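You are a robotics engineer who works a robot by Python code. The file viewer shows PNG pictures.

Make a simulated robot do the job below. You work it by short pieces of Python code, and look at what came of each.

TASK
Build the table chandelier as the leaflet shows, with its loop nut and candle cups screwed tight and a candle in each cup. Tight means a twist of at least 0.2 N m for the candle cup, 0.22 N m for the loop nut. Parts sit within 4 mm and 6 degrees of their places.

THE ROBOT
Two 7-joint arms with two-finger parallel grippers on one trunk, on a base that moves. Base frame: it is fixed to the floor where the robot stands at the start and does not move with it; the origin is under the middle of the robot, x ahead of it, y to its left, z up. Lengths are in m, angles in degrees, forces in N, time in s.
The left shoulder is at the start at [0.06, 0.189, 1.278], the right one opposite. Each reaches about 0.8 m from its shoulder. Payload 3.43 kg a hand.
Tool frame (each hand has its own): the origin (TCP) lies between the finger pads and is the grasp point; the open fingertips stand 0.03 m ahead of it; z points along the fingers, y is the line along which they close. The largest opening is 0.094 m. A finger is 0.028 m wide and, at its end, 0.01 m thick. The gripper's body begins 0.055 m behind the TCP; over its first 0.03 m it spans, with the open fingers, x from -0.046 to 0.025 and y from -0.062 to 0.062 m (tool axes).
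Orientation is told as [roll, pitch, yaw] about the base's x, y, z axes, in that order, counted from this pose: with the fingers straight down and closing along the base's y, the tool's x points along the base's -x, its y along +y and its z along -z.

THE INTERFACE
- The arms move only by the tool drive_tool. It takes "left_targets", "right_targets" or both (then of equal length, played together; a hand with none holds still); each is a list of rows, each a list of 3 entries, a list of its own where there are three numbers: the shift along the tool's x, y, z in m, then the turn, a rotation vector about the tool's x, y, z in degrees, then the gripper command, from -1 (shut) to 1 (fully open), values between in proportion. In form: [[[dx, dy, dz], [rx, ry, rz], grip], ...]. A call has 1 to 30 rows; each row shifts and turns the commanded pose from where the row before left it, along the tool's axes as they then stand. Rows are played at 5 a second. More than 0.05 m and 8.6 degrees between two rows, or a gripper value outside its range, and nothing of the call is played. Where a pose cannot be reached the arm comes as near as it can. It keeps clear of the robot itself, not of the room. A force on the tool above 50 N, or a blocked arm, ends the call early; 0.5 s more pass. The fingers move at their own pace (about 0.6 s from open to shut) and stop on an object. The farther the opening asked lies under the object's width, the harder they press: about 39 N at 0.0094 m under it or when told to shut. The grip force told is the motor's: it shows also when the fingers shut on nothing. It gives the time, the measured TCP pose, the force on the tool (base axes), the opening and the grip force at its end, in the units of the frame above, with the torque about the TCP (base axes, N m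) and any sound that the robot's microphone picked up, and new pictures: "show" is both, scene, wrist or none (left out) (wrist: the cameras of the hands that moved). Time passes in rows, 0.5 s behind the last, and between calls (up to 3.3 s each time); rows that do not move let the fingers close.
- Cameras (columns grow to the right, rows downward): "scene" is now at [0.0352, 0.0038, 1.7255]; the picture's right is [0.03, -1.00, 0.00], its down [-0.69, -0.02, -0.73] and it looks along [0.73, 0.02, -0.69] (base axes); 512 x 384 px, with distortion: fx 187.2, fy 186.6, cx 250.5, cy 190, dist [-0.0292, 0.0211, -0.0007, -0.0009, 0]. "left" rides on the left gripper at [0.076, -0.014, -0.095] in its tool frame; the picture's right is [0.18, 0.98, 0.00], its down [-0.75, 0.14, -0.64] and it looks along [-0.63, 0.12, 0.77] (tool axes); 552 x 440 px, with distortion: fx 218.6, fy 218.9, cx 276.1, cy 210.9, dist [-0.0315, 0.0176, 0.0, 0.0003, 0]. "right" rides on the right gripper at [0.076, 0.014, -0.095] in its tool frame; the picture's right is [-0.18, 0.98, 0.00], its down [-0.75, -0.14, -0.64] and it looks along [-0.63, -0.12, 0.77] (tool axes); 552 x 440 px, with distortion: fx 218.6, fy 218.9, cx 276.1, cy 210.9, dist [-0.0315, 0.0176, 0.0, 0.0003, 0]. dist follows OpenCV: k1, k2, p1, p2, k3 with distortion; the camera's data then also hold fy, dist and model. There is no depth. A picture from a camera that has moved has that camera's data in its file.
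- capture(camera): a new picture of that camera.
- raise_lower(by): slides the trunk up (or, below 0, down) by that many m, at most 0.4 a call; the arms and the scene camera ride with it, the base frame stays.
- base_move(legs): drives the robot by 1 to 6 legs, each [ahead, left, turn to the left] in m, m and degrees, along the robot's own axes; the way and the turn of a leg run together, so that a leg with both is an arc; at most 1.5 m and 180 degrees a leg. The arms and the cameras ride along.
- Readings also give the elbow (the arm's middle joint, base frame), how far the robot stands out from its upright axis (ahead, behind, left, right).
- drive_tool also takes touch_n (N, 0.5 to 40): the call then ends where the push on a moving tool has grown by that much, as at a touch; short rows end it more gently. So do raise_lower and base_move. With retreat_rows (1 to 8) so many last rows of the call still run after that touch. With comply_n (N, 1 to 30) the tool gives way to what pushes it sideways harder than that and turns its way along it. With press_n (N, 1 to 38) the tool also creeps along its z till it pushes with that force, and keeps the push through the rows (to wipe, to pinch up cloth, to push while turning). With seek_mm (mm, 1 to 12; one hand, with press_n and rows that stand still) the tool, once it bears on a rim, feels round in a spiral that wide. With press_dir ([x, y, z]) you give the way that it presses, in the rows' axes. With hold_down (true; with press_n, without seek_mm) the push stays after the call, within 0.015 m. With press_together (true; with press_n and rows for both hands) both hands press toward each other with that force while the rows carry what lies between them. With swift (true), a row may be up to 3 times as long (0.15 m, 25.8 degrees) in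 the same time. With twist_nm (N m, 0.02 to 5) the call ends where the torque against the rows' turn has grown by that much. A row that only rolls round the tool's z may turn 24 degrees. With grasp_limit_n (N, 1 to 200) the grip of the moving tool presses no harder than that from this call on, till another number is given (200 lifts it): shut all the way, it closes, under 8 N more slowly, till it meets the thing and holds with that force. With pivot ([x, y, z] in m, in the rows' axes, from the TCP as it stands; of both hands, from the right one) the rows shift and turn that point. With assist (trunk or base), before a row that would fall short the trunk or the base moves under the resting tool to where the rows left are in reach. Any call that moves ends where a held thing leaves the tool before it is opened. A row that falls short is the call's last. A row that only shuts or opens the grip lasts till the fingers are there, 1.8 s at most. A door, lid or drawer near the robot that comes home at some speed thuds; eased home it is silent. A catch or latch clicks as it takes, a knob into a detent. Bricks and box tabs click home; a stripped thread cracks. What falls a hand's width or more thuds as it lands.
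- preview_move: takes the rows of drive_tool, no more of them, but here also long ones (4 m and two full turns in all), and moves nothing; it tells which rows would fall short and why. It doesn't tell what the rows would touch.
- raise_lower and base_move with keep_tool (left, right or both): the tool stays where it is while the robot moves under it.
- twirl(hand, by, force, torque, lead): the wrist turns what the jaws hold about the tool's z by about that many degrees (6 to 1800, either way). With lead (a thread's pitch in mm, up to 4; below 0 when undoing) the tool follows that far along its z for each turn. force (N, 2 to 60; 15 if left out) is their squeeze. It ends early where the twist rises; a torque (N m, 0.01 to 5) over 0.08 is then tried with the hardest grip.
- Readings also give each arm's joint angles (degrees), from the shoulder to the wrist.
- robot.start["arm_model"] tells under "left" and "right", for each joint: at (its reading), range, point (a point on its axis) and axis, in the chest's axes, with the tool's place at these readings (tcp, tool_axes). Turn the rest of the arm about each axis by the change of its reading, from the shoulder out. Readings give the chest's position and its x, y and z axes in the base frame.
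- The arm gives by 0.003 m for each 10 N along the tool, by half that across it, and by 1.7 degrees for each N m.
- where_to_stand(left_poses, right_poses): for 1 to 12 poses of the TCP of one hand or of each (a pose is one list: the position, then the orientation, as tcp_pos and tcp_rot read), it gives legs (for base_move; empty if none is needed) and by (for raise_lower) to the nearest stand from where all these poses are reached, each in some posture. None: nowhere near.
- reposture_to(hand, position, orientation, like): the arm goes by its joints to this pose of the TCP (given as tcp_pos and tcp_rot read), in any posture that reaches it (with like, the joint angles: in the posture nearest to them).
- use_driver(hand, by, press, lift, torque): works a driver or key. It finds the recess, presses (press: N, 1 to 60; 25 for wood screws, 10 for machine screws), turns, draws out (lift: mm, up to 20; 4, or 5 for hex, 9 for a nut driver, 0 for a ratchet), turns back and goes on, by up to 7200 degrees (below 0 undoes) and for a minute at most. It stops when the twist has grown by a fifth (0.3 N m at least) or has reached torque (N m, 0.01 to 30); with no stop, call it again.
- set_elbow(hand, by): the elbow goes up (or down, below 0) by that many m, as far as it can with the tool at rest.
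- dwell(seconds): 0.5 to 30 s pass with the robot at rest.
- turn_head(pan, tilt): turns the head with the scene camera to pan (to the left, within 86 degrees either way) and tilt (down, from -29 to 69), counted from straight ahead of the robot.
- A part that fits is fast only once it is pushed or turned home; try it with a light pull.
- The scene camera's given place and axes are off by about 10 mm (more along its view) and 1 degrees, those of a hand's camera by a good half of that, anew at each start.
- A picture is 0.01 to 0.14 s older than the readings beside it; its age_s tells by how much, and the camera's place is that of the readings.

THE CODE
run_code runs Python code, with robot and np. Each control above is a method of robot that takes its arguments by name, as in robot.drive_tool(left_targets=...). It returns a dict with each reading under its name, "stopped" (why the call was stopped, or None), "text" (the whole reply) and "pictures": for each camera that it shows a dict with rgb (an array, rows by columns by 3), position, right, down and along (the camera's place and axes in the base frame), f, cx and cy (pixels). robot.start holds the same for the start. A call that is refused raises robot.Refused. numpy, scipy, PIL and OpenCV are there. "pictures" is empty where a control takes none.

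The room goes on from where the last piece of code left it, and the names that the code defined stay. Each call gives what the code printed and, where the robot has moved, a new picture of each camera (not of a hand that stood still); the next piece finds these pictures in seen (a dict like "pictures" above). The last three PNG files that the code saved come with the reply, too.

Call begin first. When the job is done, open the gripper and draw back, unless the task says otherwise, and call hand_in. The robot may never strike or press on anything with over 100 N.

Request:
begin()

```text
The code runs in /workdir/runs/start0.
clock: 0.0
left_tcp_pos: [0.3229, 0.4339, 1.1018]
left_tcp_rot: [0.0, 0.2, 0.0]
left_contact_force: [-0.1, -0.5, -0.6]
left_ft_torque: [-0.01, 0.02, 0.0]
left_grip_width: 0.094
left_finger_force: 0.0
left_joint angles: [43.0, 18.2, 25.7, 104.1, 0.0, 32.0, -43.0]
left_elbow: [0.1955, 0.3163, 1.5175]
right_tcp_pos: [0.3076, -0.1652, 1.1171]
right_tcp_rot: [0.0, 0.0, 0.0]
right_contact_force: [0.6, -0.3, -1.0]
right_ft_torque: [-0.01, 0.0, 0.02]
right_grip_width: 0.0942
right_finger_force: 0.0
right_joint angles: [-5.3, -1.0, 31.6, 125.7, 0.0, 23.8, 5.3]
right_elbow: [0.1713, -0.1766, 1.5543]
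trunk travel left (down, up): [-0.85, 0.14]
robot x, y, heading: [0.0018, -0.0024, -0.1]
stands out: [0.377, 0.23, 0.495, 0.259]
chest position: [0.0013, 0.0012, 1.2774]
chest axes: [[1.0, 0.0, -0.0009], [0.0, 1.0, -0.0008], [0.0009, 0.0008, 1.0]]
head pan, tilt: [1.5, 43.3]
at 0 s; pictures: scene, right, left
```

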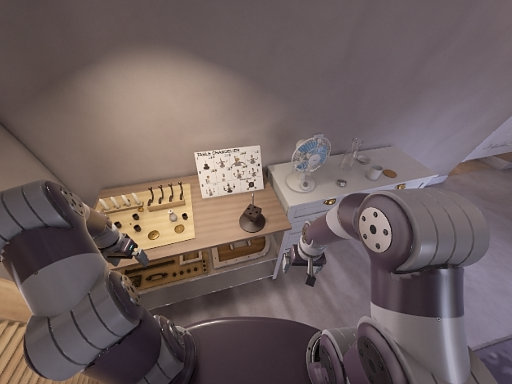

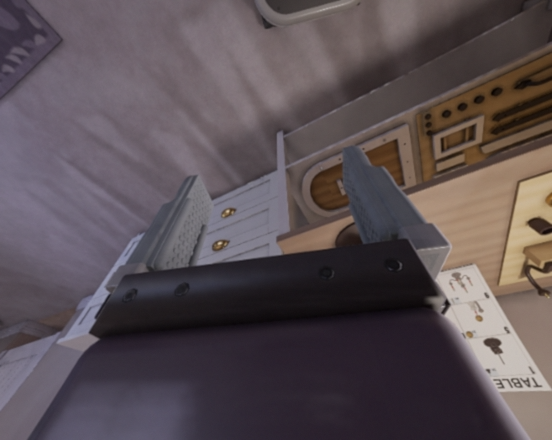

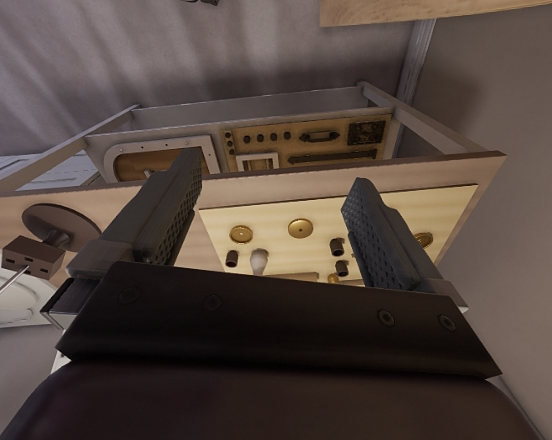

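```python
import numpy as np, cv2
from PIL import Image
s=robot.start
print({k:v for k,v in s.items() if k not in('pictures','text')})
for c,p in s['pictures'].items():
    print(c,{k:v for k,v in p.items() if k!='rgb'})
im=s['pictures']['scene']['rgb']
Image.fromarray(im[130:290,80:300]).resize((1320,960),Image.BICUBIC).save('a.png')
```

```text
{'stopped': None, 'clock': 0.0, 'left_tcp_pos': [0.3229, 0.4339, 1.1018], 'left_tcp_rot': [0.0, 0.2, 0.0], 'left_contact_force': [-0.1, -0.5, -0.6], 'left_ft_torque': [-0.01, 0.02, 0.0], 'left_grip_width': 0.094, 'left_finger_force': 0.0, 'left_joint angles': [43.0, 18.2, 25.7, 104.1, 0.0, 32.0, -43.0], 'left_elbow': [0.1955, 0.3163, 1.5175], 'right_tcp_pos': [0.3076, -0.1652, 1.1171], 'right_tcp_rot': [0.0, 0.0, 0.0], 'right_contact_force': [0.6, -0.3, -1.0], 'right_ft_torque': [-0.01, 0.0, 0.02], 'right_grip_width': 0.0942, 'right_finger_force': 0.0, 'right_joint angles': [-5.3, -1.0, 31.6, 125.7, 0.0, 23.8, 5.3], 'right_elbow': [0.1713, -0.1766, 1.5543], 'trunk travel left (down, up)': [-0.85, 0.14], 'robot x, y, heading': [0.0018, -0.0024, -0.1], 'stands out': [0.377, 0.23, 0.495, 0.259], 'chest position': [0.0013, 0.0012, 1.2774], 'chest axes': [[1.0, 0.0, -0.0009], [0.0, 1.0, -0.0008], [0.0009, 0.0008, 1.0]], 'head pan, tilt': [1.5, 43.3], 'arm_model': {'left': {'at': [42.97, 18.19, 25.71, 104.12, -0.01, 31.97, -42.97], 'range': [[-129.0, 129.0], [-18.0, 155.0], [-26.0, 95.0], [2.0, 147.0], [-164.0, 164.0], [-115.0, 55.0], [-172.0, 172.0]], 'point': [[0.0589, 0.1879, -0.0994], [0.0588, 0.1879, 0.0006], [0.095, 0.2215, 0.1515], [0.1937, 0.3135, 0.242], [0.2488, 0.3649, 0.187], [0.3202, 0.4314, 0.0311], [0.3203, 0.4314, -0.0389]], 'axis': [[-0.0009, -0.0008, 1.0], [-0.6816, 0.7317, -0.0001], [-0.6816, 0.7317, -0.0001], [-0.6816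, 0.7317, -0.0001], [-0.3882, -0.3616, 0.8477], [-0.6815, 0.7318, 0.0], [-0.0009, -0.0008, 1.0]], 'slides': [False, False, False, False, False, False, False], 'tcp': [0.3204, 0.4315, -0.1739], 'tool_axes': [[-1.0, 0.0001, -0.0009], [0.0001, 1.0, 0.0008], [0.0009, 0.0008, -1.0]]}, 'right': {'at': [-5.31, -1.04, 31.56, 125.71, -0.03, 23.77, 5.34], 'range': [[-129.0, 129.0], [-18.0, 155.0], [-26.0, 95.0], [2.0, 147.0], [-164.0, 164.0], [-115.0, 55.0], [-172.0, 172.0]], 'point': [[0.0589, -0.1897, -0.0997], [0.0588, -0.1898, 0.0003], [0.0558, -0.1902, 0.159], [0.1657, -0.1801, 0.2783], [0.2321, -0.1738, 0.2131], [0.3061, -0.1668, 0.0449], [0.3062, -0.1668, -0.0251]], 'axis': [[0.0009, 0.0008, -1.0], [-0.0926, 0.9957, 0.0007], [-0.0926, 0.9957, 0.0007], [-0.0926, 0.9957, 0.0007], [0.4022, 0.038, -0.9148], [-0.0931, 0.9957, 0.0005], [0.0009, 0.0006, -1.0]], 'slides': [False, False, False, False, False, False, False], 'tcp': [0.3063, -0.1667, -0.1601], 'tool_axes': [[-1.0, 0.0, -0.0009], [0.0, 1.0, 0.0006], [0.0009, 0.0006, -1.0]]}}}
scene {'position': array([0.0352, 0.0038, 1.7255]), 'right': array([ 2.670e-02, -9.996e-01,  7.000e-04]), 'down': array([-0.6862, -0.0189, -0.7272]), 'along': array([ 0.727 ,  0.0189, -0.6864]), 'f': 187.2, 'cx': 250.5, 'cy': 190.0, 'fy': 186.6, 'dist': array([-0.0292,  0.0211, -0.0007, -0.0009,  0.    ]), 'model': 'radial', 'age_s': 0.02}
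right {'position': array([ 0.2322, -0.1517,  1.2125]), 'right': array([ 0.1835,  0.983 , -0.0019]), 'down': array([ 0.7545, -0.1396,  0.6413]), 'along': array([ 0.6301, -0.1191, -0.7673]), 'f': 218.6, 'cx': 276.1, 'cy': 210.9, 'fy': 218.9, 'dist': array([-0.0315,  0.0176,  0.    ,  0.0003,  0.    ]), 'model': 'radial', 'age_s': 0.045}
left {'position': array([0.2454, 0.4191, 1.1969]), 'right': array([-1.846e-01,  9.828e-01,  1.000e-04]), 'down': array([0.7539, 0.1416, 0.6415]), 'along': array([ 0.6305,  0.1184, -0.7671]), 'f': 218.6, 'cx': 276.1, 'cy': 210.9, 'fy': 218.9, 'dist': array([-0.0315,  0.0176,  0.    ,  0.0003,  0.    ]), 'model': 'radial', 'age_s': 0.038}
at 0 s; pictures: a.png
```

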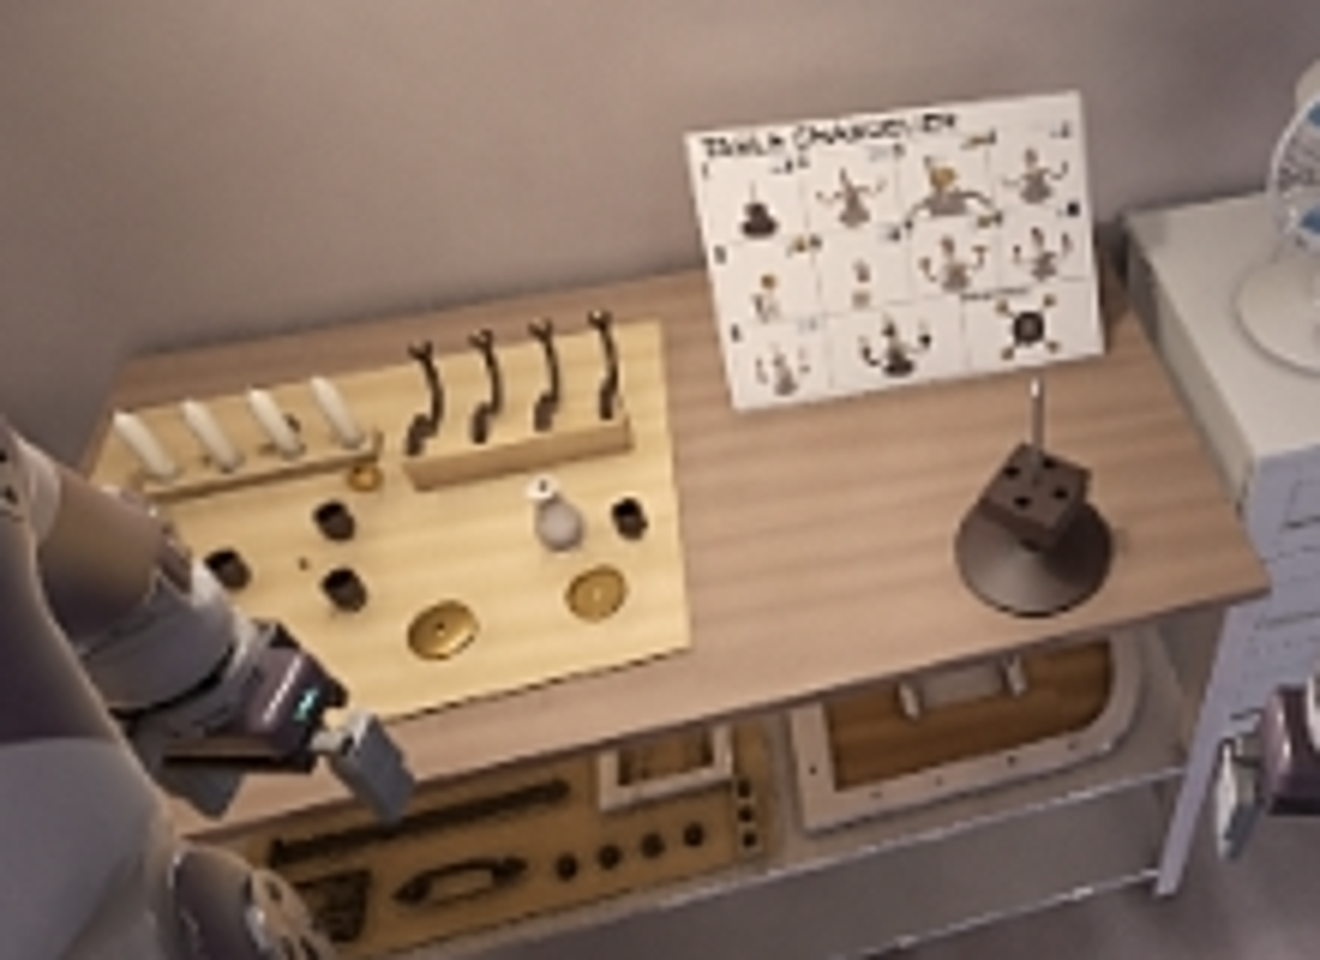

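```python
lib = r'''
import numpy as np, cv2
from PIL import Image, ImageDraw
from scipy.spatial.transform import Rotation as Rot
R0=np.diag([-1.,1,-1])
def rpy2R(r): return Rot.from_euler('xyz',r,degrees=True).as_matrix()@R0
def R2rpy(R): return Rot.from_matrix(R@R0.T).as_euler('xyz',degrees=True)
def Kof(p): return np.array([[p['f'],0,p['cx']],[0,p.get('fy',p['f']),p['cy']],[0,0,1.]])
def Rc(p):
    M=np.stack([p['right'],p['down'],p['along']],1).astype(float)
    u,s,vt=np.linalg.svd(M); return u@vt
def ray(p,uv):
    n=cv2.undistortPointsIter(np.array([[uv]],float),Kof(p),np.array(p['dist'],float),None,None,(3,50,1e-9))[0,0]
    d=Rc(p)@np.array([n[0],n[1],1.]); return np.array(p['position'],float),d/np.linalg.norm(d)
def proj(p,X):
    X=np.atleast_2d(np.array(X,float)); Xc=(X-p['position'])@Rc(p)
    uv,_=cv2.projectPoints(Xc,np.zeros(3),np.zeros(3),Kof(p),np.array(p['dist'],float))
    return uv[:,0,:].squeeze()
def onz(p,uv,z):
    o,d=ray(p,uv); return o+d*(z-o[2])/d[2]
def tri(obs):
    A=np.zeros((3,3));b=np.zeros(3)
    for p,uv in obs:
        o,d=ray(p,uv);M=np.eye(3)-np.outer(d,d);A+=M;b+=M@o
    X=np.linalg.solve(A,b)
    return X,[np.round(proj(p,X)-uv,1) for p,uv in obs]
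def crop(p,box,sc,name,rot=False,grid=0,marks=None):
    x0,y0,x1,y1=box
    im=Image.fromarray(p['rgb'][y0:y1,x0:x1]).resize((int((x1-x0)*sc),int((y1-y0)*sc)),Image.BICUBIC)
    d=ImageDraw.Draw(im)
    if grid:
        for x in range((x0//grid+1)*grid,x1,grid):
            X=(x-x0+.5)*sc; d.line([X,0,X,8],fill=(0,255,0)); d.text((X+2,8),str(x),fill=(0,255,0))
        for y in range((y0//grid+1)*grid,y1,grid):
            Y=(y-y0+.5)*sc; d.line([0,Y,8,Y],fill=(0,255,0)); d.text((10,Y-4),str(y),fill=(0,255,0))
        for x in range((x0//grid+1)*grid,x1,grid):
            for y in range((y0//grid+1)*grid,y1,grid):
                X=(x-x0+.5)*sc;Y=(y-y0+.5)*sc; d.ellipse([X-1,Y-1,X+1,Y+1],fill=(0,255,0))
    if marks is not None:
        for u,v in np.atleast_2d(marks):
            X=(u-x0+.5)*sc;Y=(v-y0+.5)*sc; d.ellipse([X-1.5,Y-1.5,X+1.5,Y+1.5],fill=(255,0,0))
    if rot: im=im.rotate(180)
    if name: im.save(name)
    return im
'''
open('lib.py','w').write(lib); exec(lib)
P0=robot.start['pictures']
S=P0['scene'];L=P0['left']
def sc(u,v): return (80+u/6-0.5,130+v/6-0.5)
for n,a,b in [('disc big',sc(442,630),(300,228)),('disc small',sc(597,593),(241,234)),('tray corner',sc(690,648),(198,210))]:
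    print(n,tri([(S,a),(L,b)]))
```

```text
disc big (array([0.5854109 , 0.54308068, 0.84525796]), [array([1. , 1.6]), array([2. , 4.1])])
disc small (array([0.6241177 , 0.41152705, 0.85200805]), [array([0.8, 1.7]), array([1.5, 4.4])])
tray corner (array([0.57061228, 0.31437938, 0.84923629]), [array([0.4, 1.7]), array([0.9, 4.4])])
at 0 s; pictures: none, as the robot has not moved
```

```python
for n,a in dict(tFR=(1268,590),tBR=(1105,225),tBL=(130,360),tFL=(175,840),stand=(1035,550),leafBL=(737,408),leafBR=(1104,353),trayFR=(690,648),trayBR=(661,322),rackL=(420,488),rackR=(630,447),candL=(160,480),candR=(350,445),vase=(560,535)).items():
    print(n,onz(S,sc(*a),0.85).round(3))
lib2=r'''
ST={}
def upd(r):
    for k,v in r.items():
        if k not in('pictures','text'): ST[k]=v
    return r
def pose(h): return np.array(ST[h+'_tcp_pos'],float),rpy2R(ST[h+'_tcp_rot'])
def brief(r,h):
    print(h,'pos',r[h+'_tcp_pos'],'rot',r[h+'_tcp_rot'],'F',r[h+'_contact_force'],'T',r[h+'_ft_torque'],'w',r[h+'_grip_width'],'gf',r[h+'_finger_force'],'stop:',r['stopped'])
GR={'left':1.,'right':1.}
def g_of(w): return float(np.clip(w/0.094*2-1,-1,1))
def mkrows(p0,Ra,p1,Rb,g,step=0.03,astep=8.0,n=None):
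    rv=Rot.from_matrix(Ra.T@Rb).as_rotvec(); d=np.array(p1)-p0
    if n is None: n=max(1,int(np.ceil(np.linalg.norm(d)/step)),int(np.ceil(np.degrees(np.linalg.norm(rv))/astep)))
    rows=[];R=Ra.copy();dR=Rot.from_rotvec(rv/n).as_matrix()
    for i in range(n):
        rows.append([[float(x) for x in R.T@d/n],[float(x) for x in np.degrees(rv/n)],float(g)]);R=R@dR
    return rows
def move(h,p=None,R=None,g=None,step=0.03,astep=8.0,still=0,quiet=False,**kw):
    p0,Ra=pose(h)
    if p is None:p=p0
    if R is None:R=Ra
    R=np.array(R,float)
    if R.shape==(3,):R=rpy2R(R)
    if g is not None: GR[h]=g
    rows=mkrows(p0,Ra,np.array(p,float),R,GR[h],step,astep)+[[[0,0,0],[0,0,0],GR[h]]]*still
    while rows:
        r=upd(robot.drive_tool(**{h+'_targets':rows[:30]},**kw)); rows=rows[30:]
        if r['stopped']: break
    if not quiet or r['stopped']: brief(r,h)
    return r
def grip(h,g,**kw):
    GR[h]=g
    r=upd(robot.drive_tool(**{h+'_targets':[[[0,0,0],[0,0,0],g]]},**kw)); brief(r,h); return r
def prev(h,p,R):
    p0,Ra=pose(h);R=np.array(R,float)
    if R.shape==(3,):R=rpy2R(R)
    rows=mkrows(p0,Ra,np.array(p,float),R,GR[h],n=10)
    r=robot.preview_move(**{h+'_targets':rows}); print(r['text']); return r
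def cap(c):
    r=robot.capture(camera=c); 
    return r['pictures'][c]
'''
open('lib2.py','w').write(lib2); exec(lib2)
upd(robot.start)
r=robot.capture(camera='scene'); print(r.keys(), r['text'])
```

```text
tFR [ 0.658 -0.207  0.85 ]
tBR [ 1.229 -0.068  0.85 ]
tBL [0.938 1.055 0.85 ]
tFL [0.395 0.682 0.85 ]
stand [0.699 0.012 0.85 ]
leafBL [0.882 0.341 0.85 ]
leafBR [ 0.982 -0.061  0.85 ]
trayFR [0.581 0.319 0.85 ]
trayBR [1.021 0.462 0.85 ]
rackL [0.759 0.641 0.85 ]
rackR [0.821 0.442 0.85 ]
candL [0.761 0.914 0.85 ]
candR [0.815 0.74  0.85 ]
vase [0.703 0.478 0.85 ]
dict_keys(['stopped', 'text', 'taken', 'pictures']) taken
at 0 s; pictures: none, as the robot has not moved
```

```python
r=upd(robot.raise_lower(by=0.12)); print(r['text'])
r=upd(robot.base_move(legs=[[0.10,0.10,16.5]])); print(r['text'])
S1=r['pictures']['scene']
crop(S1,(120,130,400,330),4.5,'a.png',grid=20)
```

```text
clock: 2.0
left_tcp_pos: [0.3231, 0.434, 1.2205]
left_tcp_rot: [-0.1, 0.2, 0.0]
left_contact_force: [0.3, -0.3, 0.3]
left_ft_torque: [-0.03, -0.03, -0.01]
left_grip_width: 0.094
left_finger_force: 0.0
left_joint angles: [43.0, 18.5, 25.2, 104.3, 0.0, 32.1, -43.0]
left_elbow: [0.1963, 0.3135, 1.6407]
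right_tcp_pos: [0.3101, -0.1636, 1.2366]
right_tcp_rot: [0.0, 0.0, 0.0]
right_contact_force: [0.5, -0.6, -0.2]
right_ft_torque: [-0.01, 0.01, -0.01]
right_grip_width: 0.0942
right_finger_force: 0.0
right_joint angles: [-5.4, -1.0, 31.5, 125.7, -0.2, 23.9, 5.6]
right_elbow: [0.1651, -0.1768, 1.6763]
trunk travel left (down, up): [-0.97, 0.02]
robot x, y, heading: [0.0018, -0.0024, -0.1]
stands out: [0.378, 0.23, 0.496, 0.259]
chest position: [0.0019, 0.0014, 1.3964]
chest axes: [[1.0, 0.0, -0.0013], [0.0, 1.0, -0.0009], [0.0013, 0.0009, 1.0]]
head pan, tilt: [1.5, 43.3]
clock: 8.0
left_tcp_pos: [0.2699, 0.6181, 1.222]
left_tcp_rot: [2.8, 0.2, 19.3]
left_contact_force: [10.6, -13.9, -4.6]
left_ft_torque: [1.71, 0.78, 1.26]
left_grip_width: 0.094
left_finger_force: 0.0
left_joint angles: [41.4, 17.1, 26.1, 106.0, -4.5, 29.2, -35.3]
left_elbow: [0.1804, 0.4671, 1.6397]
right_tcp_pos: [0.4299, 0.0445, 1.2359]
right_tcp_rot: [0.0, 0.2, 17.0]
right_contact_force: [-0.1, -0.9, 0.4]
right_ft_torque: [-0.01, 0.03, 0.0]
right_grip_width: 0.0942
right_finger_force: 0.0
right_joint angles: [-5.5, -1.3, 31.5, 125.9, -0.2, 23.9, 5.6]
right_elbow: [0.2929, -0.0095, 1.6746]
trunk travel left (down, up): [-0.969, 0.021]
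robot x, y, heading: [0.0868, 0.118, 17.1]
stands out: [0.38, 0.265, 0.489, 0.264]
chest position: [0.09, 0.1109, 1.3964]
chest axes: [[0.956, 0.2933, -0.0026], [-0.2933, 0.956, 0.0027], [0.0033, -0.0018, 1.0]]
head pan, tilt: [1.5, 43.3]
at 8 s; pictures: scene, right, left, a.png
```

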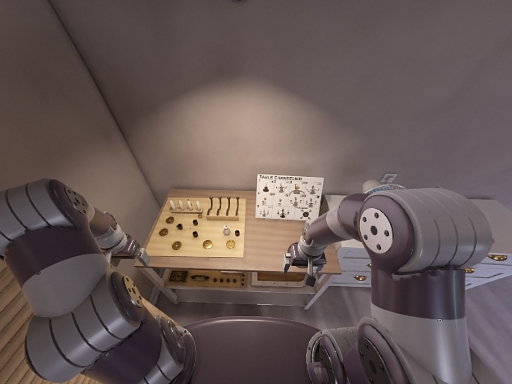

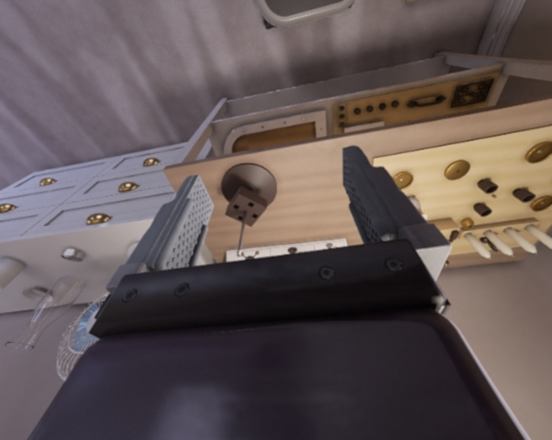

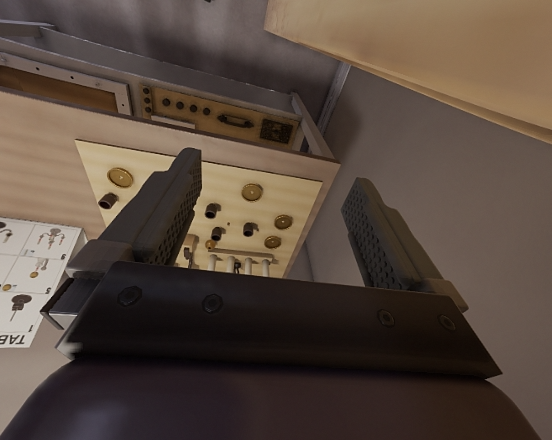

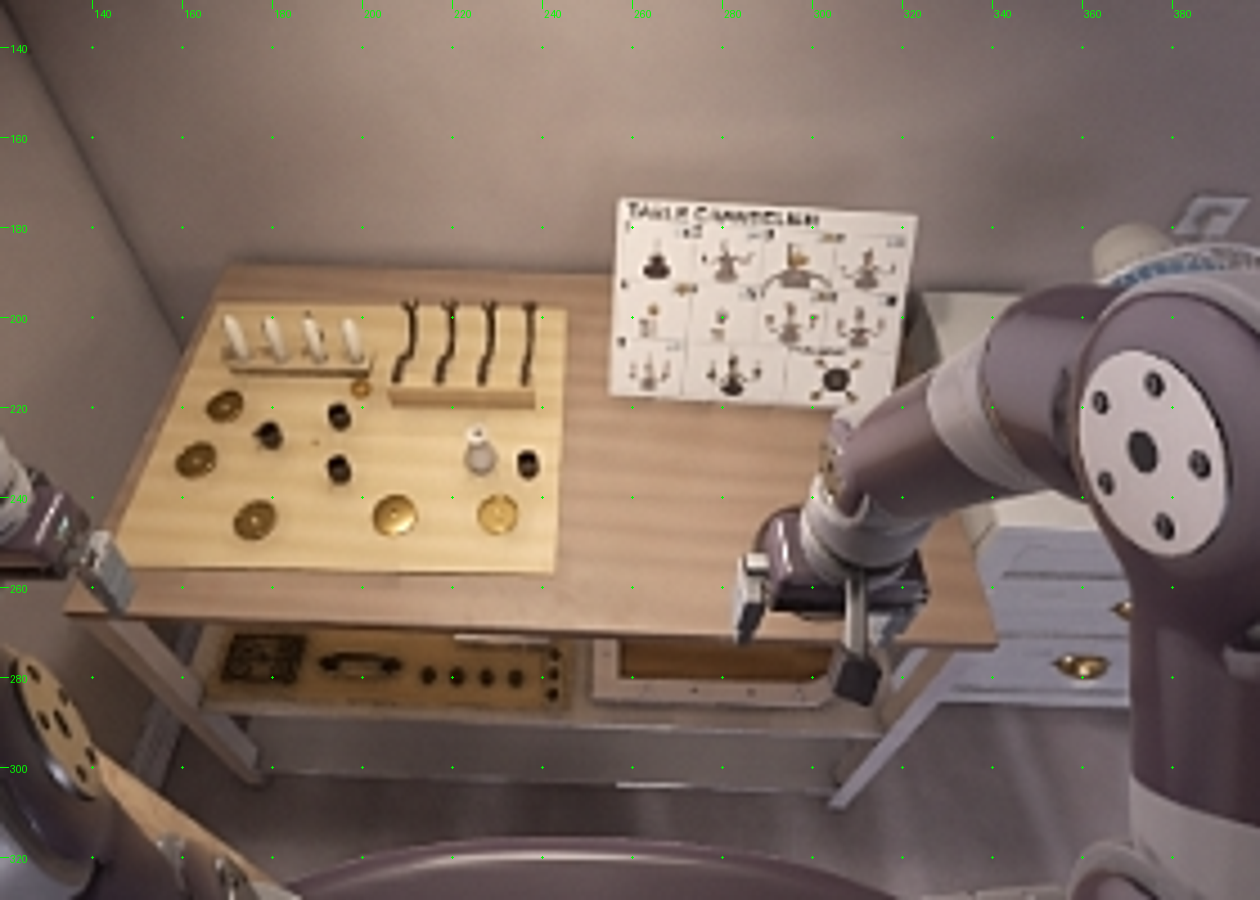

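```python
p,R=pose('left')
r=move('left',p+np.array([0.04,-0.06,0]),[0,0,17],step=0.015)
r=move('left',p+np.array([0.10,-0.20,0]),[0,0,17],step=0.03)
r=upd(robot.turn_head(pan=70,tilt=35)); 
S2=r['pictures']['scene']
crop(S2,(0,0,512,384),2,'a.png',grid=40)
```

```text
left pos [0.3063, 0.5623, 1.2213] rot [-0.2, -0.3, 17.1] F [-0.9, -0.5, -0.1] T [0.01, 0.03, -0.01] w 0.094 gf 0.0 stop: None
left pos [0.3687, 0.4142, 1.2214] rot [0.4, 0.5, 17.1] F [0.5, -0.4, -0.2] T [-0.02, 0.06, 0.01] w 0.094 gf 0.1 stop: None
at 14 s; pictures: scene, left, a.png
```

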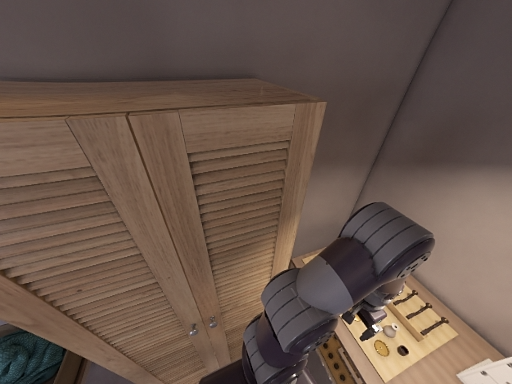

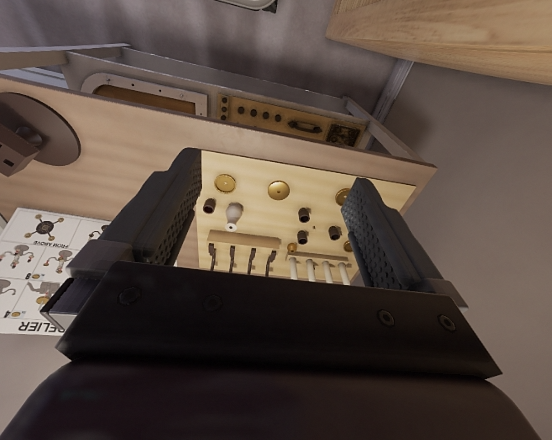

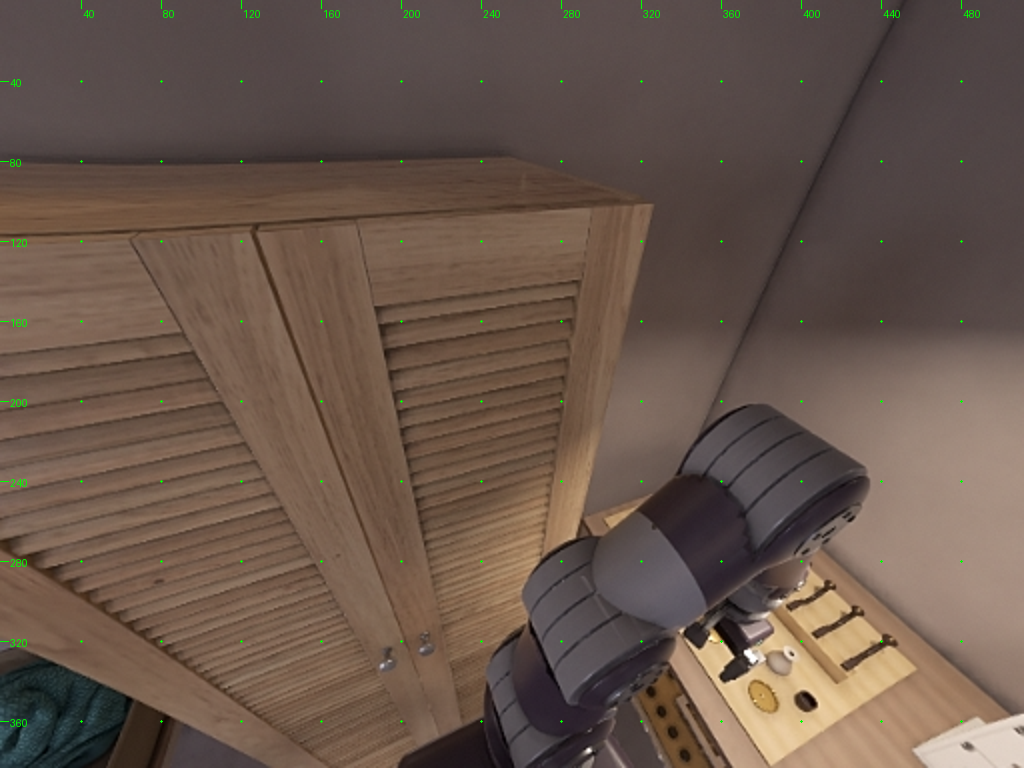

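```python
L2=seen['left']; RR=seen.get('right')
print(seen.keys())
print('wardrobe foot',onz(L2,(328,37),0), 'edge rays')
for z in (1.6,1.65,1.7): print(z,onz(S2,(326,102),z).round(3),onz(S2,(0,117),z).round(3))
def s1(u,v): return (120+u/4.5-.5,130+v/4.5-.5)
for n,a,b in [('TL',(686,133),(619,198)),('TR',(1080,92),(918,215)),('BL',(737,408),(609,395)),('trayFR',(690,648),(554,573)),('trayBR',(661,322),(566,310)),('tFR',(1268,590),(997,645)),('disc',(442,630),(395,515))]:
    print(n,tri([(S,sc(*a)),(S1,s1(*b))]))
for n,a,b in [('disc big',s1(395,515),(278,189)),('disc small',s1(497,514),(225,182)),('tFL',s1(66,612),(438,168))]:
    print(n,tri([(S1,a),(L2,b)]))
print(onz(S1,s1(66,612),.85),onz(S1,s1(997,645),.85))
r=upd(robot.turn_head(pan=0,tilt=50)); 
```

```text
dict_keys(['scene', 'right', 'left'])
wardrobe foot [0.19348537 0.61334201 0.        ] edge rays
1.6 [0.681 1.693 1.6  ] [-1.213  1.297  1.6  ]
1.65 [0.556 1.405 1.65 ] [-0.973  1.084  1.65 ]
1.7 [0.431 1.116 1.7  ] [-0.732  0.872  1.7  ]
TL (array([1.01703301, 0.37968975, 1.11011899]), [array([-0.5,  0.3]), array([ 0.5, -0.3])])
TR (array([ 1.11948082, -0.02289098,  1.10433652]), [array([-0.5,  0.4]), array([ 0.6, -0.3])])
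BL (array([0.87840476, 0.34499496, 0.84898991]), [array([-0.7,  0.5]), array([ 0.7, -0.3])])
trayFR (array([0.60325039, 0.33482459, 0.8104754 ]), [array([-0.4,  0.3]), array([ 0.4, -0.2])])
trayBR (array([1.03758026, 0.47268326, 0.83278779]), [array([-0.4,  0.3]), array([ 0.4, -0.2])])
tFR (array([ 0.69070759, -0.21643312,  0.80061439]), [array([-0.4,  0.3]), array([ 0.5, -0.2])])
disc (array([0.6028864 , 0.56282561, 0.83090518]), [array([-0.3,  0.2]), array([ 0.3, -0.1])])
disc big (array([0.56934806, 0.53348262, 0.87550194]), [array([0.8, 2.2]), array([1.4, 5.2])])
disc small (array([0.60399648, 0.40874428, 0.88755327]), [array([0.4, 2.4]), array([0.6, 5.8])])
tFL (array([0.3495057 , 0.89923101, 0.80460374]), [array([-0. ,  1.4]), array([-0.3,  2.9])])
[0.346033   0.87128408 0.85      ] [ 0.66201761 -0.19769271  0.85      ]
at 15 s; pictures: scene
```

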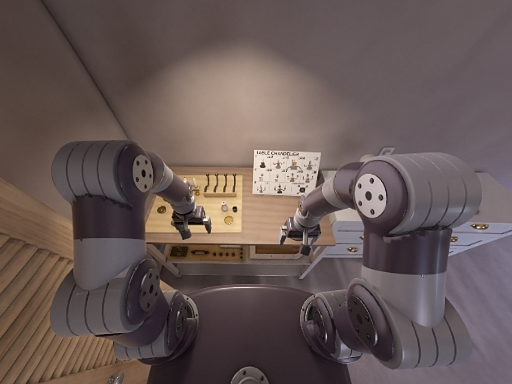

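```python
lib3=r'''
TH=16.5
RW=Rot.from_euler('z',-TH,degrees=True).as_matrix()
def W(p):
    if p.get('inW'): return p
    q=dict(p)
    for k in('position','right','down','along'): q[k]=RW@np.array(p[k],float)
    q['inW']=True; return q
def pose(h): return RW@np.array(ST[h+'_tcp_pos'],float),RW@rpy2R(ST[h+'_tcp_rot'])
def force(h): return RW@np.array(ST[h+'_contact_force'],float)
def torque(h): return RW@np.array(ST[h+'_ft_torque'],float)
def brief(r,h):
    p,R=pose(h)
    print(h,'pos',p.round(4),'rot',R2rpy(R).round(1),'F',force(h).round(1),'T',torque(h).round(2),'w',r[h+'_grip_width'],'gf',r[h+'_finger_force'],'stop:',r['stopped'],*([r[k] for k in r if 'sound' in k or 'heard' in k]))
def cap(c):
    q=W(robot.capture(camera=c)['pictures'][c])
    if c!='scene': q['tcp']=pose(c); q['hand']=c
    return q
def toB(p,R):
    R=np.array(R,float)
    if R.shape==(3,):R=rpy2R(R)
    return [float(x) for x in RW.T@np.array(p,float)],[float(x) for x in R2rpy(RW.T@R)]
def base(): 
    x,y,a=ST['robot x, y, heading']; return (RW@np.array([x,y,0]))[:2].round(3),round(a-TH,1)
'''
open('lib3.py','w').write(lib3); exec(lib3)
print(tri([(W(S),sc(1036,380)),(W(RR),(240,255))]), tri([(W(S),sc(1035,475)),(W(RR),(246,207))]))
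print(base())
r=upd(robot.base_move(legs=[[0.14,0,-0.6]],touch_n=10)); print(r['text']); print(base())
brief(r,'left');brief(r,'right')
```

```text
(array([ 0.71600959, -0.20526862,  1.02701317]), [array([1.3, 1.1]), array([2.9, 2.9])]) (array([ 0.49126726, -0.12924619,  1.16036105]), [array([-1.4,  3.4]), array([-6.1, 12.1])])
(array([0.117, 0.088]), 0.6)
clock: 18.7
left_tcp_pos: [0.5047, 0.4513, 1.221]
left_tcp_rot: [0.3, 0.5, 16.4]
left_contact_force: [-0.1, -0.6, 0.4]
left_ft_torque: [0.01, 0.02, 0.01]
left_grip_width: 0.094
left_finger_force: 0.0
left_joint angles: [2.6, 9.4, 29.2, 115.9, -0.8, 25.9, -1.9]
left_elbow: [0.3649, 0.402, 1.6575]
right_tcp_pos: [0.5607, 0.0839, 1.2381]
right_tcp_rot: [-0.1, 0.1, 16.4]
right_contact_force: [-0.3, 0.4, 0.3]
right_ft_torque: [-0.02, 0.03, 0.02]
right_grip_width: 0.0942
right_finger_force: 0.1
right_joint angles: [-5.4, -1.2, 31.5, 125.8, -0.1, 24.0, 5.6]
right_elbow: [0.4251, 0.0306, 1.6741]
trunk travel left (down, up): [-0.969, 0.021]
robot x, y, heading: [0.2188, 0.1527, 16.5]
stands out: [0.407, 0.257, 0.267, 0.26]
chest position: [0.2202, 0.1553, 1.3966]
chest axes: [[0.9594, 0.2821, -0.0017], [-0.2821, 0.9594, -0.0001], [0.0016, 0.0006, 1.0]]
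head pan, tilt: [0.1, 50.0]
(array([0.253, 0.084]), 0.0)
left pos [0.6121 0.2894 1.221 ] rot [ 0.3  0.5 -0.1] F [-0.3 -0.5  0.4] T [0.02 0.02 0.01] w 0.094 gf 0.0 stop: None
right pos [ 0.5614 -0.0788  1.2381] rot [-0.1  0.1 -0.1] F [-0.2  0.5  0.3] T [-0.01  0.03  0.02] w 0.0942 gf 0.1 stop: None
at 19 s; pictures: scene, right, left
```

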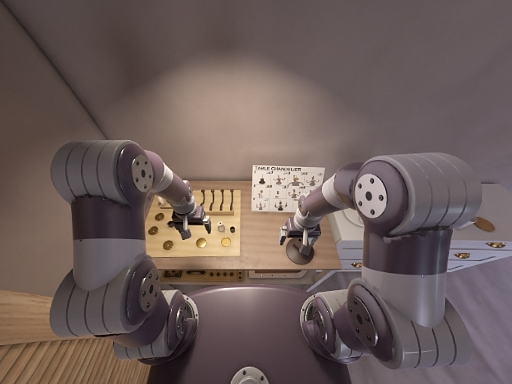

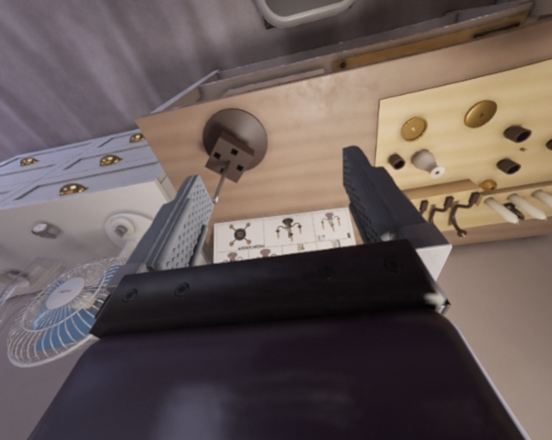

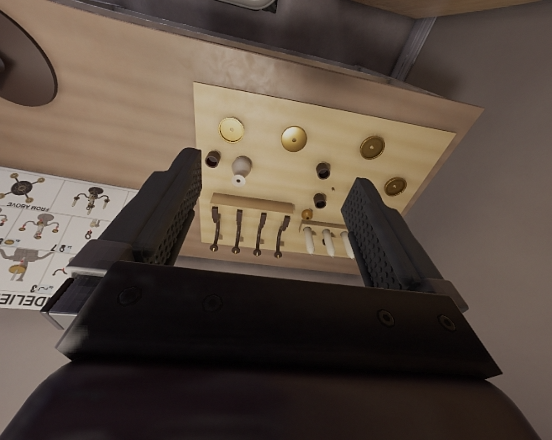

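```python
r=move('right',[0.52,-0.30,1.24],[0,0,0])
prev('left',[0.86,-0.05,1.16],[0,-30,0])
r=move('left',[0.72,0.05,1.22],[0,-20,0])
r=move('left',[0.86,-0.05,1.16],[0,-30,0])
A=cap('left'); crop(A,(0,0,552,300),2.5,'a.png',rot=True)
```

```text
right pos [ 0.5204 -0.3004  1.2378] rot [ 0.   0.1 -0.1] F [-0.1  0.7  0.5] T [ 0.    0.04 -0.03] w 0.0942 gf 0.1 stop: None
every row is in reach
left pos [0.7194 0.0471 1.217 ] rot [  0.3 -20.    0. ] F [0.  0.4 0.3] T [ 0.02 -0.02 -0.02] w 0.094 gf 0.1 stop: None
left pos [ 0.8583 -0.0463  1.1667] rot [ -0.2 -29.9   0.1] F [-0.6 -0.3 -0.6] T [-0.03 -0.    0.03] w 0.094 gf 0.1 stop: None
at 26 s; pictures: scene, right, left, a.png
```

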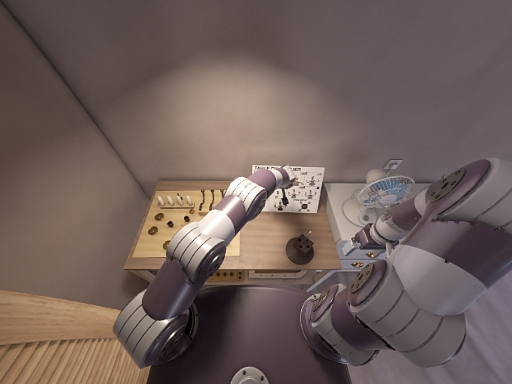

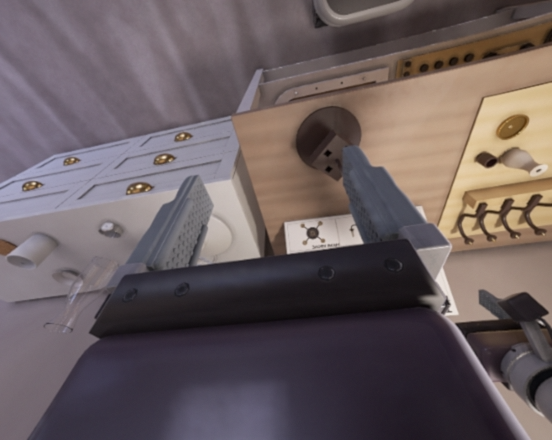

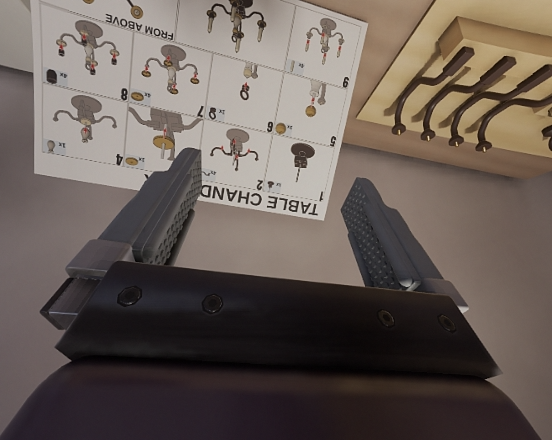

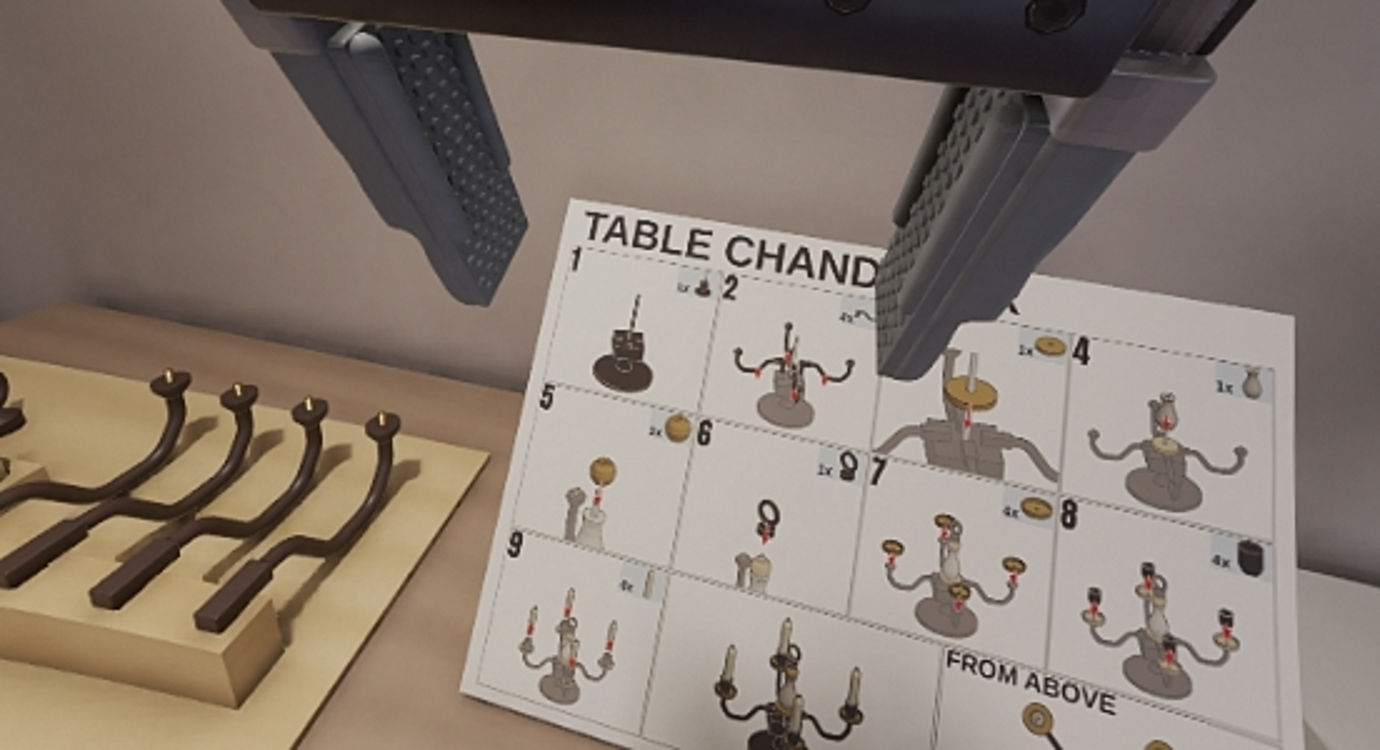

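```python
LV=[A]
r=move('left',[0.88,-0.02,1.08],[0,-20,0]); B=cap('left'); LV.append(B); crop(B,(0,0,552,300),2.5,'a.png',rot=True)
r=move('left',[0.88,-0.17,1.10],[0,-25,-15]); C=cap('left'); LV.append(C); crop(C,(0,0,552,300),2.5,'b.png',rot=True)
```

```text
left pos [ 0.882  -0.0213  1.0786] rot [  0.2 -20.2   0.1] F [-0.2  0.6  0.2] T [-0.01  0.01 -0.03] w 0.094 gf 0.0 stop: None
left pos [ 0.8801 -0.0364  1.0806] rot [ -0.4 -20.8  -1.7] F [ 0.3 -0.1  0.2] T [-0.   -0.01  0.01] w 0.094 gf 0.1 stop: None
at 28 s; pictures: scene, left, a.png, b.png
```

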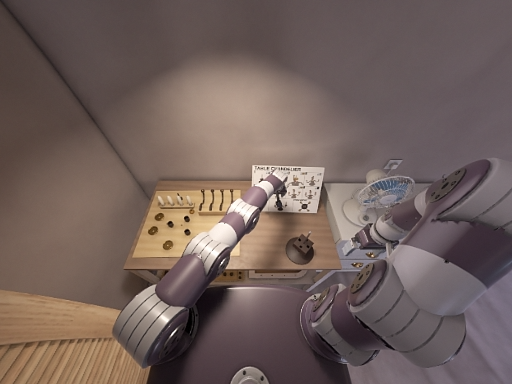

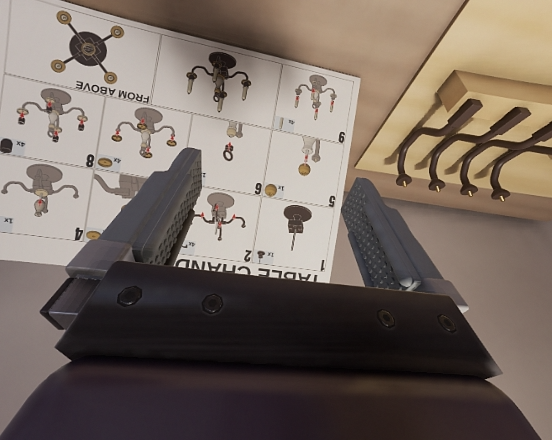

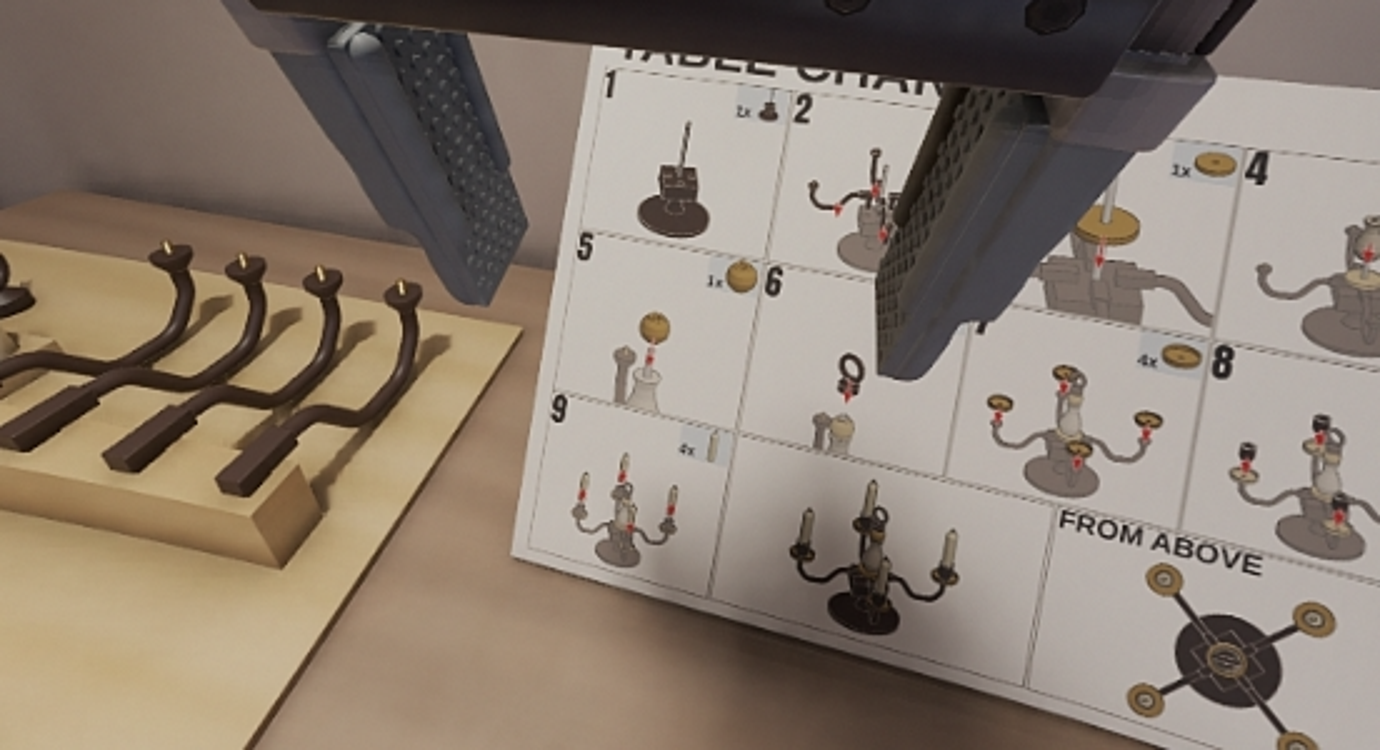

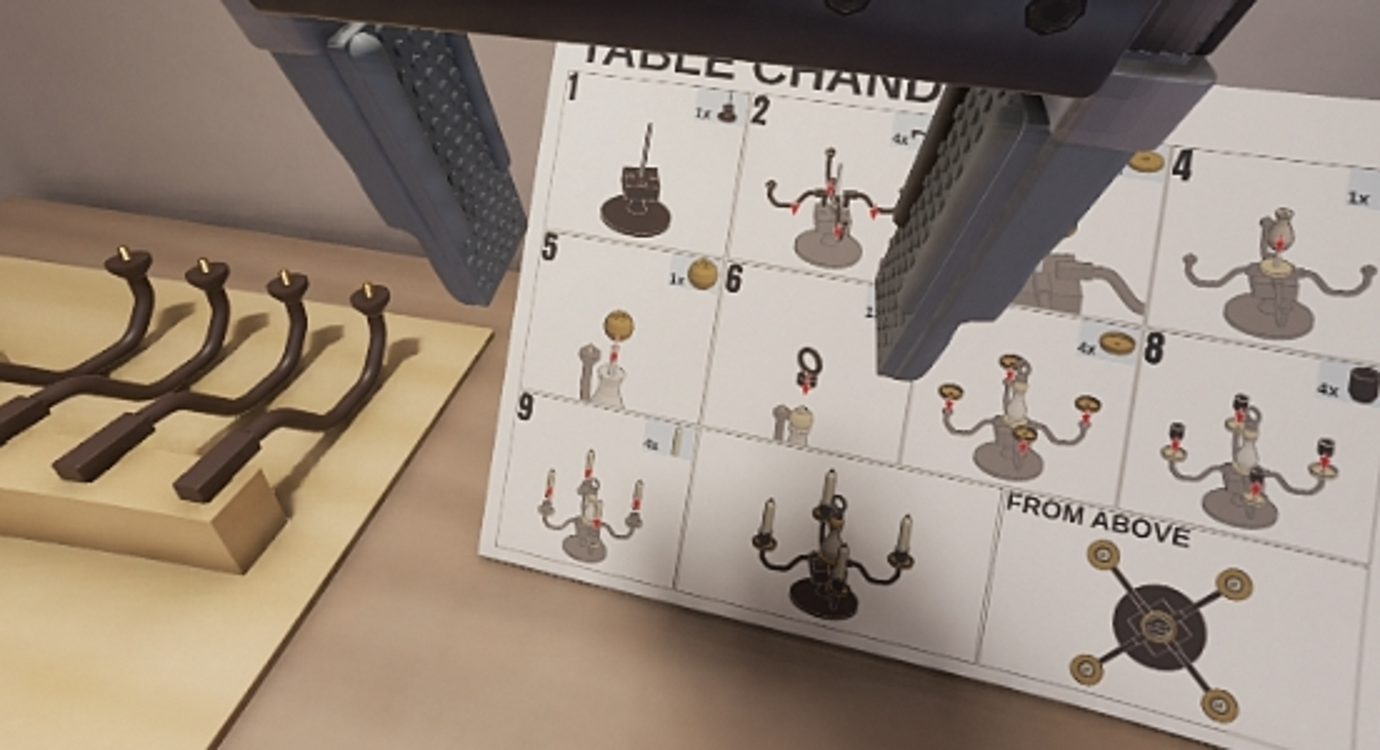

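```python
print(r['text']); print([k for k in r.keys()])
crop(C,(0,10,190,180),7,'a.png',rot=True)
crop(C,(160,40,360,270),5.5,'b.png',rot=True)
crop(A,(30,0,210,180),7,'c.png',rot=True)
```

```text
clock: 28.2
left_tcp_pos: [0.8542, 0.2151, 1.0806]
left_tcp_rot: [-0.4, -20.8, 14.8]
left_contact_force: [0.3, 0.0, 0.2]
left_ft_torque: [0.0, -0.01, 0.01]
left_grip_width: 0.094
left_finger_force: 0.1
left_joint angles: [-31.8, 95.0, -4.5, 22.3, -13.1, 49.4, 37.1]
left_elbow: [0.5293, 0.2718, 1.3477]
left hand out of reach, approached as far as the arm can: row 1 (row 1: the arm is stretched; short by 0.009 m and 1.0 degrees)
right_tcp_pos: [0.5835, -0.1393, 1.238]
right_tcp_rot: [0.0, 0.1, 16.4]
right_contact_force: [0.7, 0.1, -0.1]
right_ft_torque: [-0.01, 0.0, 0.0]
right_grip_width: 0.0942
right_finger_force: 0.1
right_joint angles: [43.4, 4.2, 29.7, 118.7, -0.2, 27.3, -43.2]
right_elbow: [0.4419, -0.0684, 1.668]
left joints allow a turn about the tool's z of: [210.0, -130.0]
trunk travel left (down, up): [-0.969, 0.021]
robot x, y, heading: [0.2186, 0.1526, 16.5]
stands out: [0.652, 0.257, 0.277, 0.448]
chest position: [0.2214, 0.1541, 1.3975]
chest axes: [[0.9594, 0.2822, -0.0016], [-0.2822, 0.9594, 0.0015], [0.002, -0.001, 1.0]]
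head pan, tilt: [0.1, 50.0]
['stopped', 'text', 'clock', 'left_tcp_pos', 'left_tcp_rot', 'left_contact_force', 'left_ft_torque', 'left_grip_width', 'left_finger_force', 'left_joint angles', 'left_elbow', 'left hand out of reach, approached as far as the arm can', 'right_tcp_pos', 'right_tcp_rot', 'right_contact_force', 'right_ft_torque', 'right_grip_width', 'right_finger_force', 'right_joint angles', 'right_elbow', "left joints allow a turn about the tool's z of", 'trunk travel left (down, up)', 'robot x, y, heading', 'stands out', 'chest position', 'chest axes', 'head pan, tilt', 'pictures']
at 28 s; pictures: a.png, b.png, c.png
```

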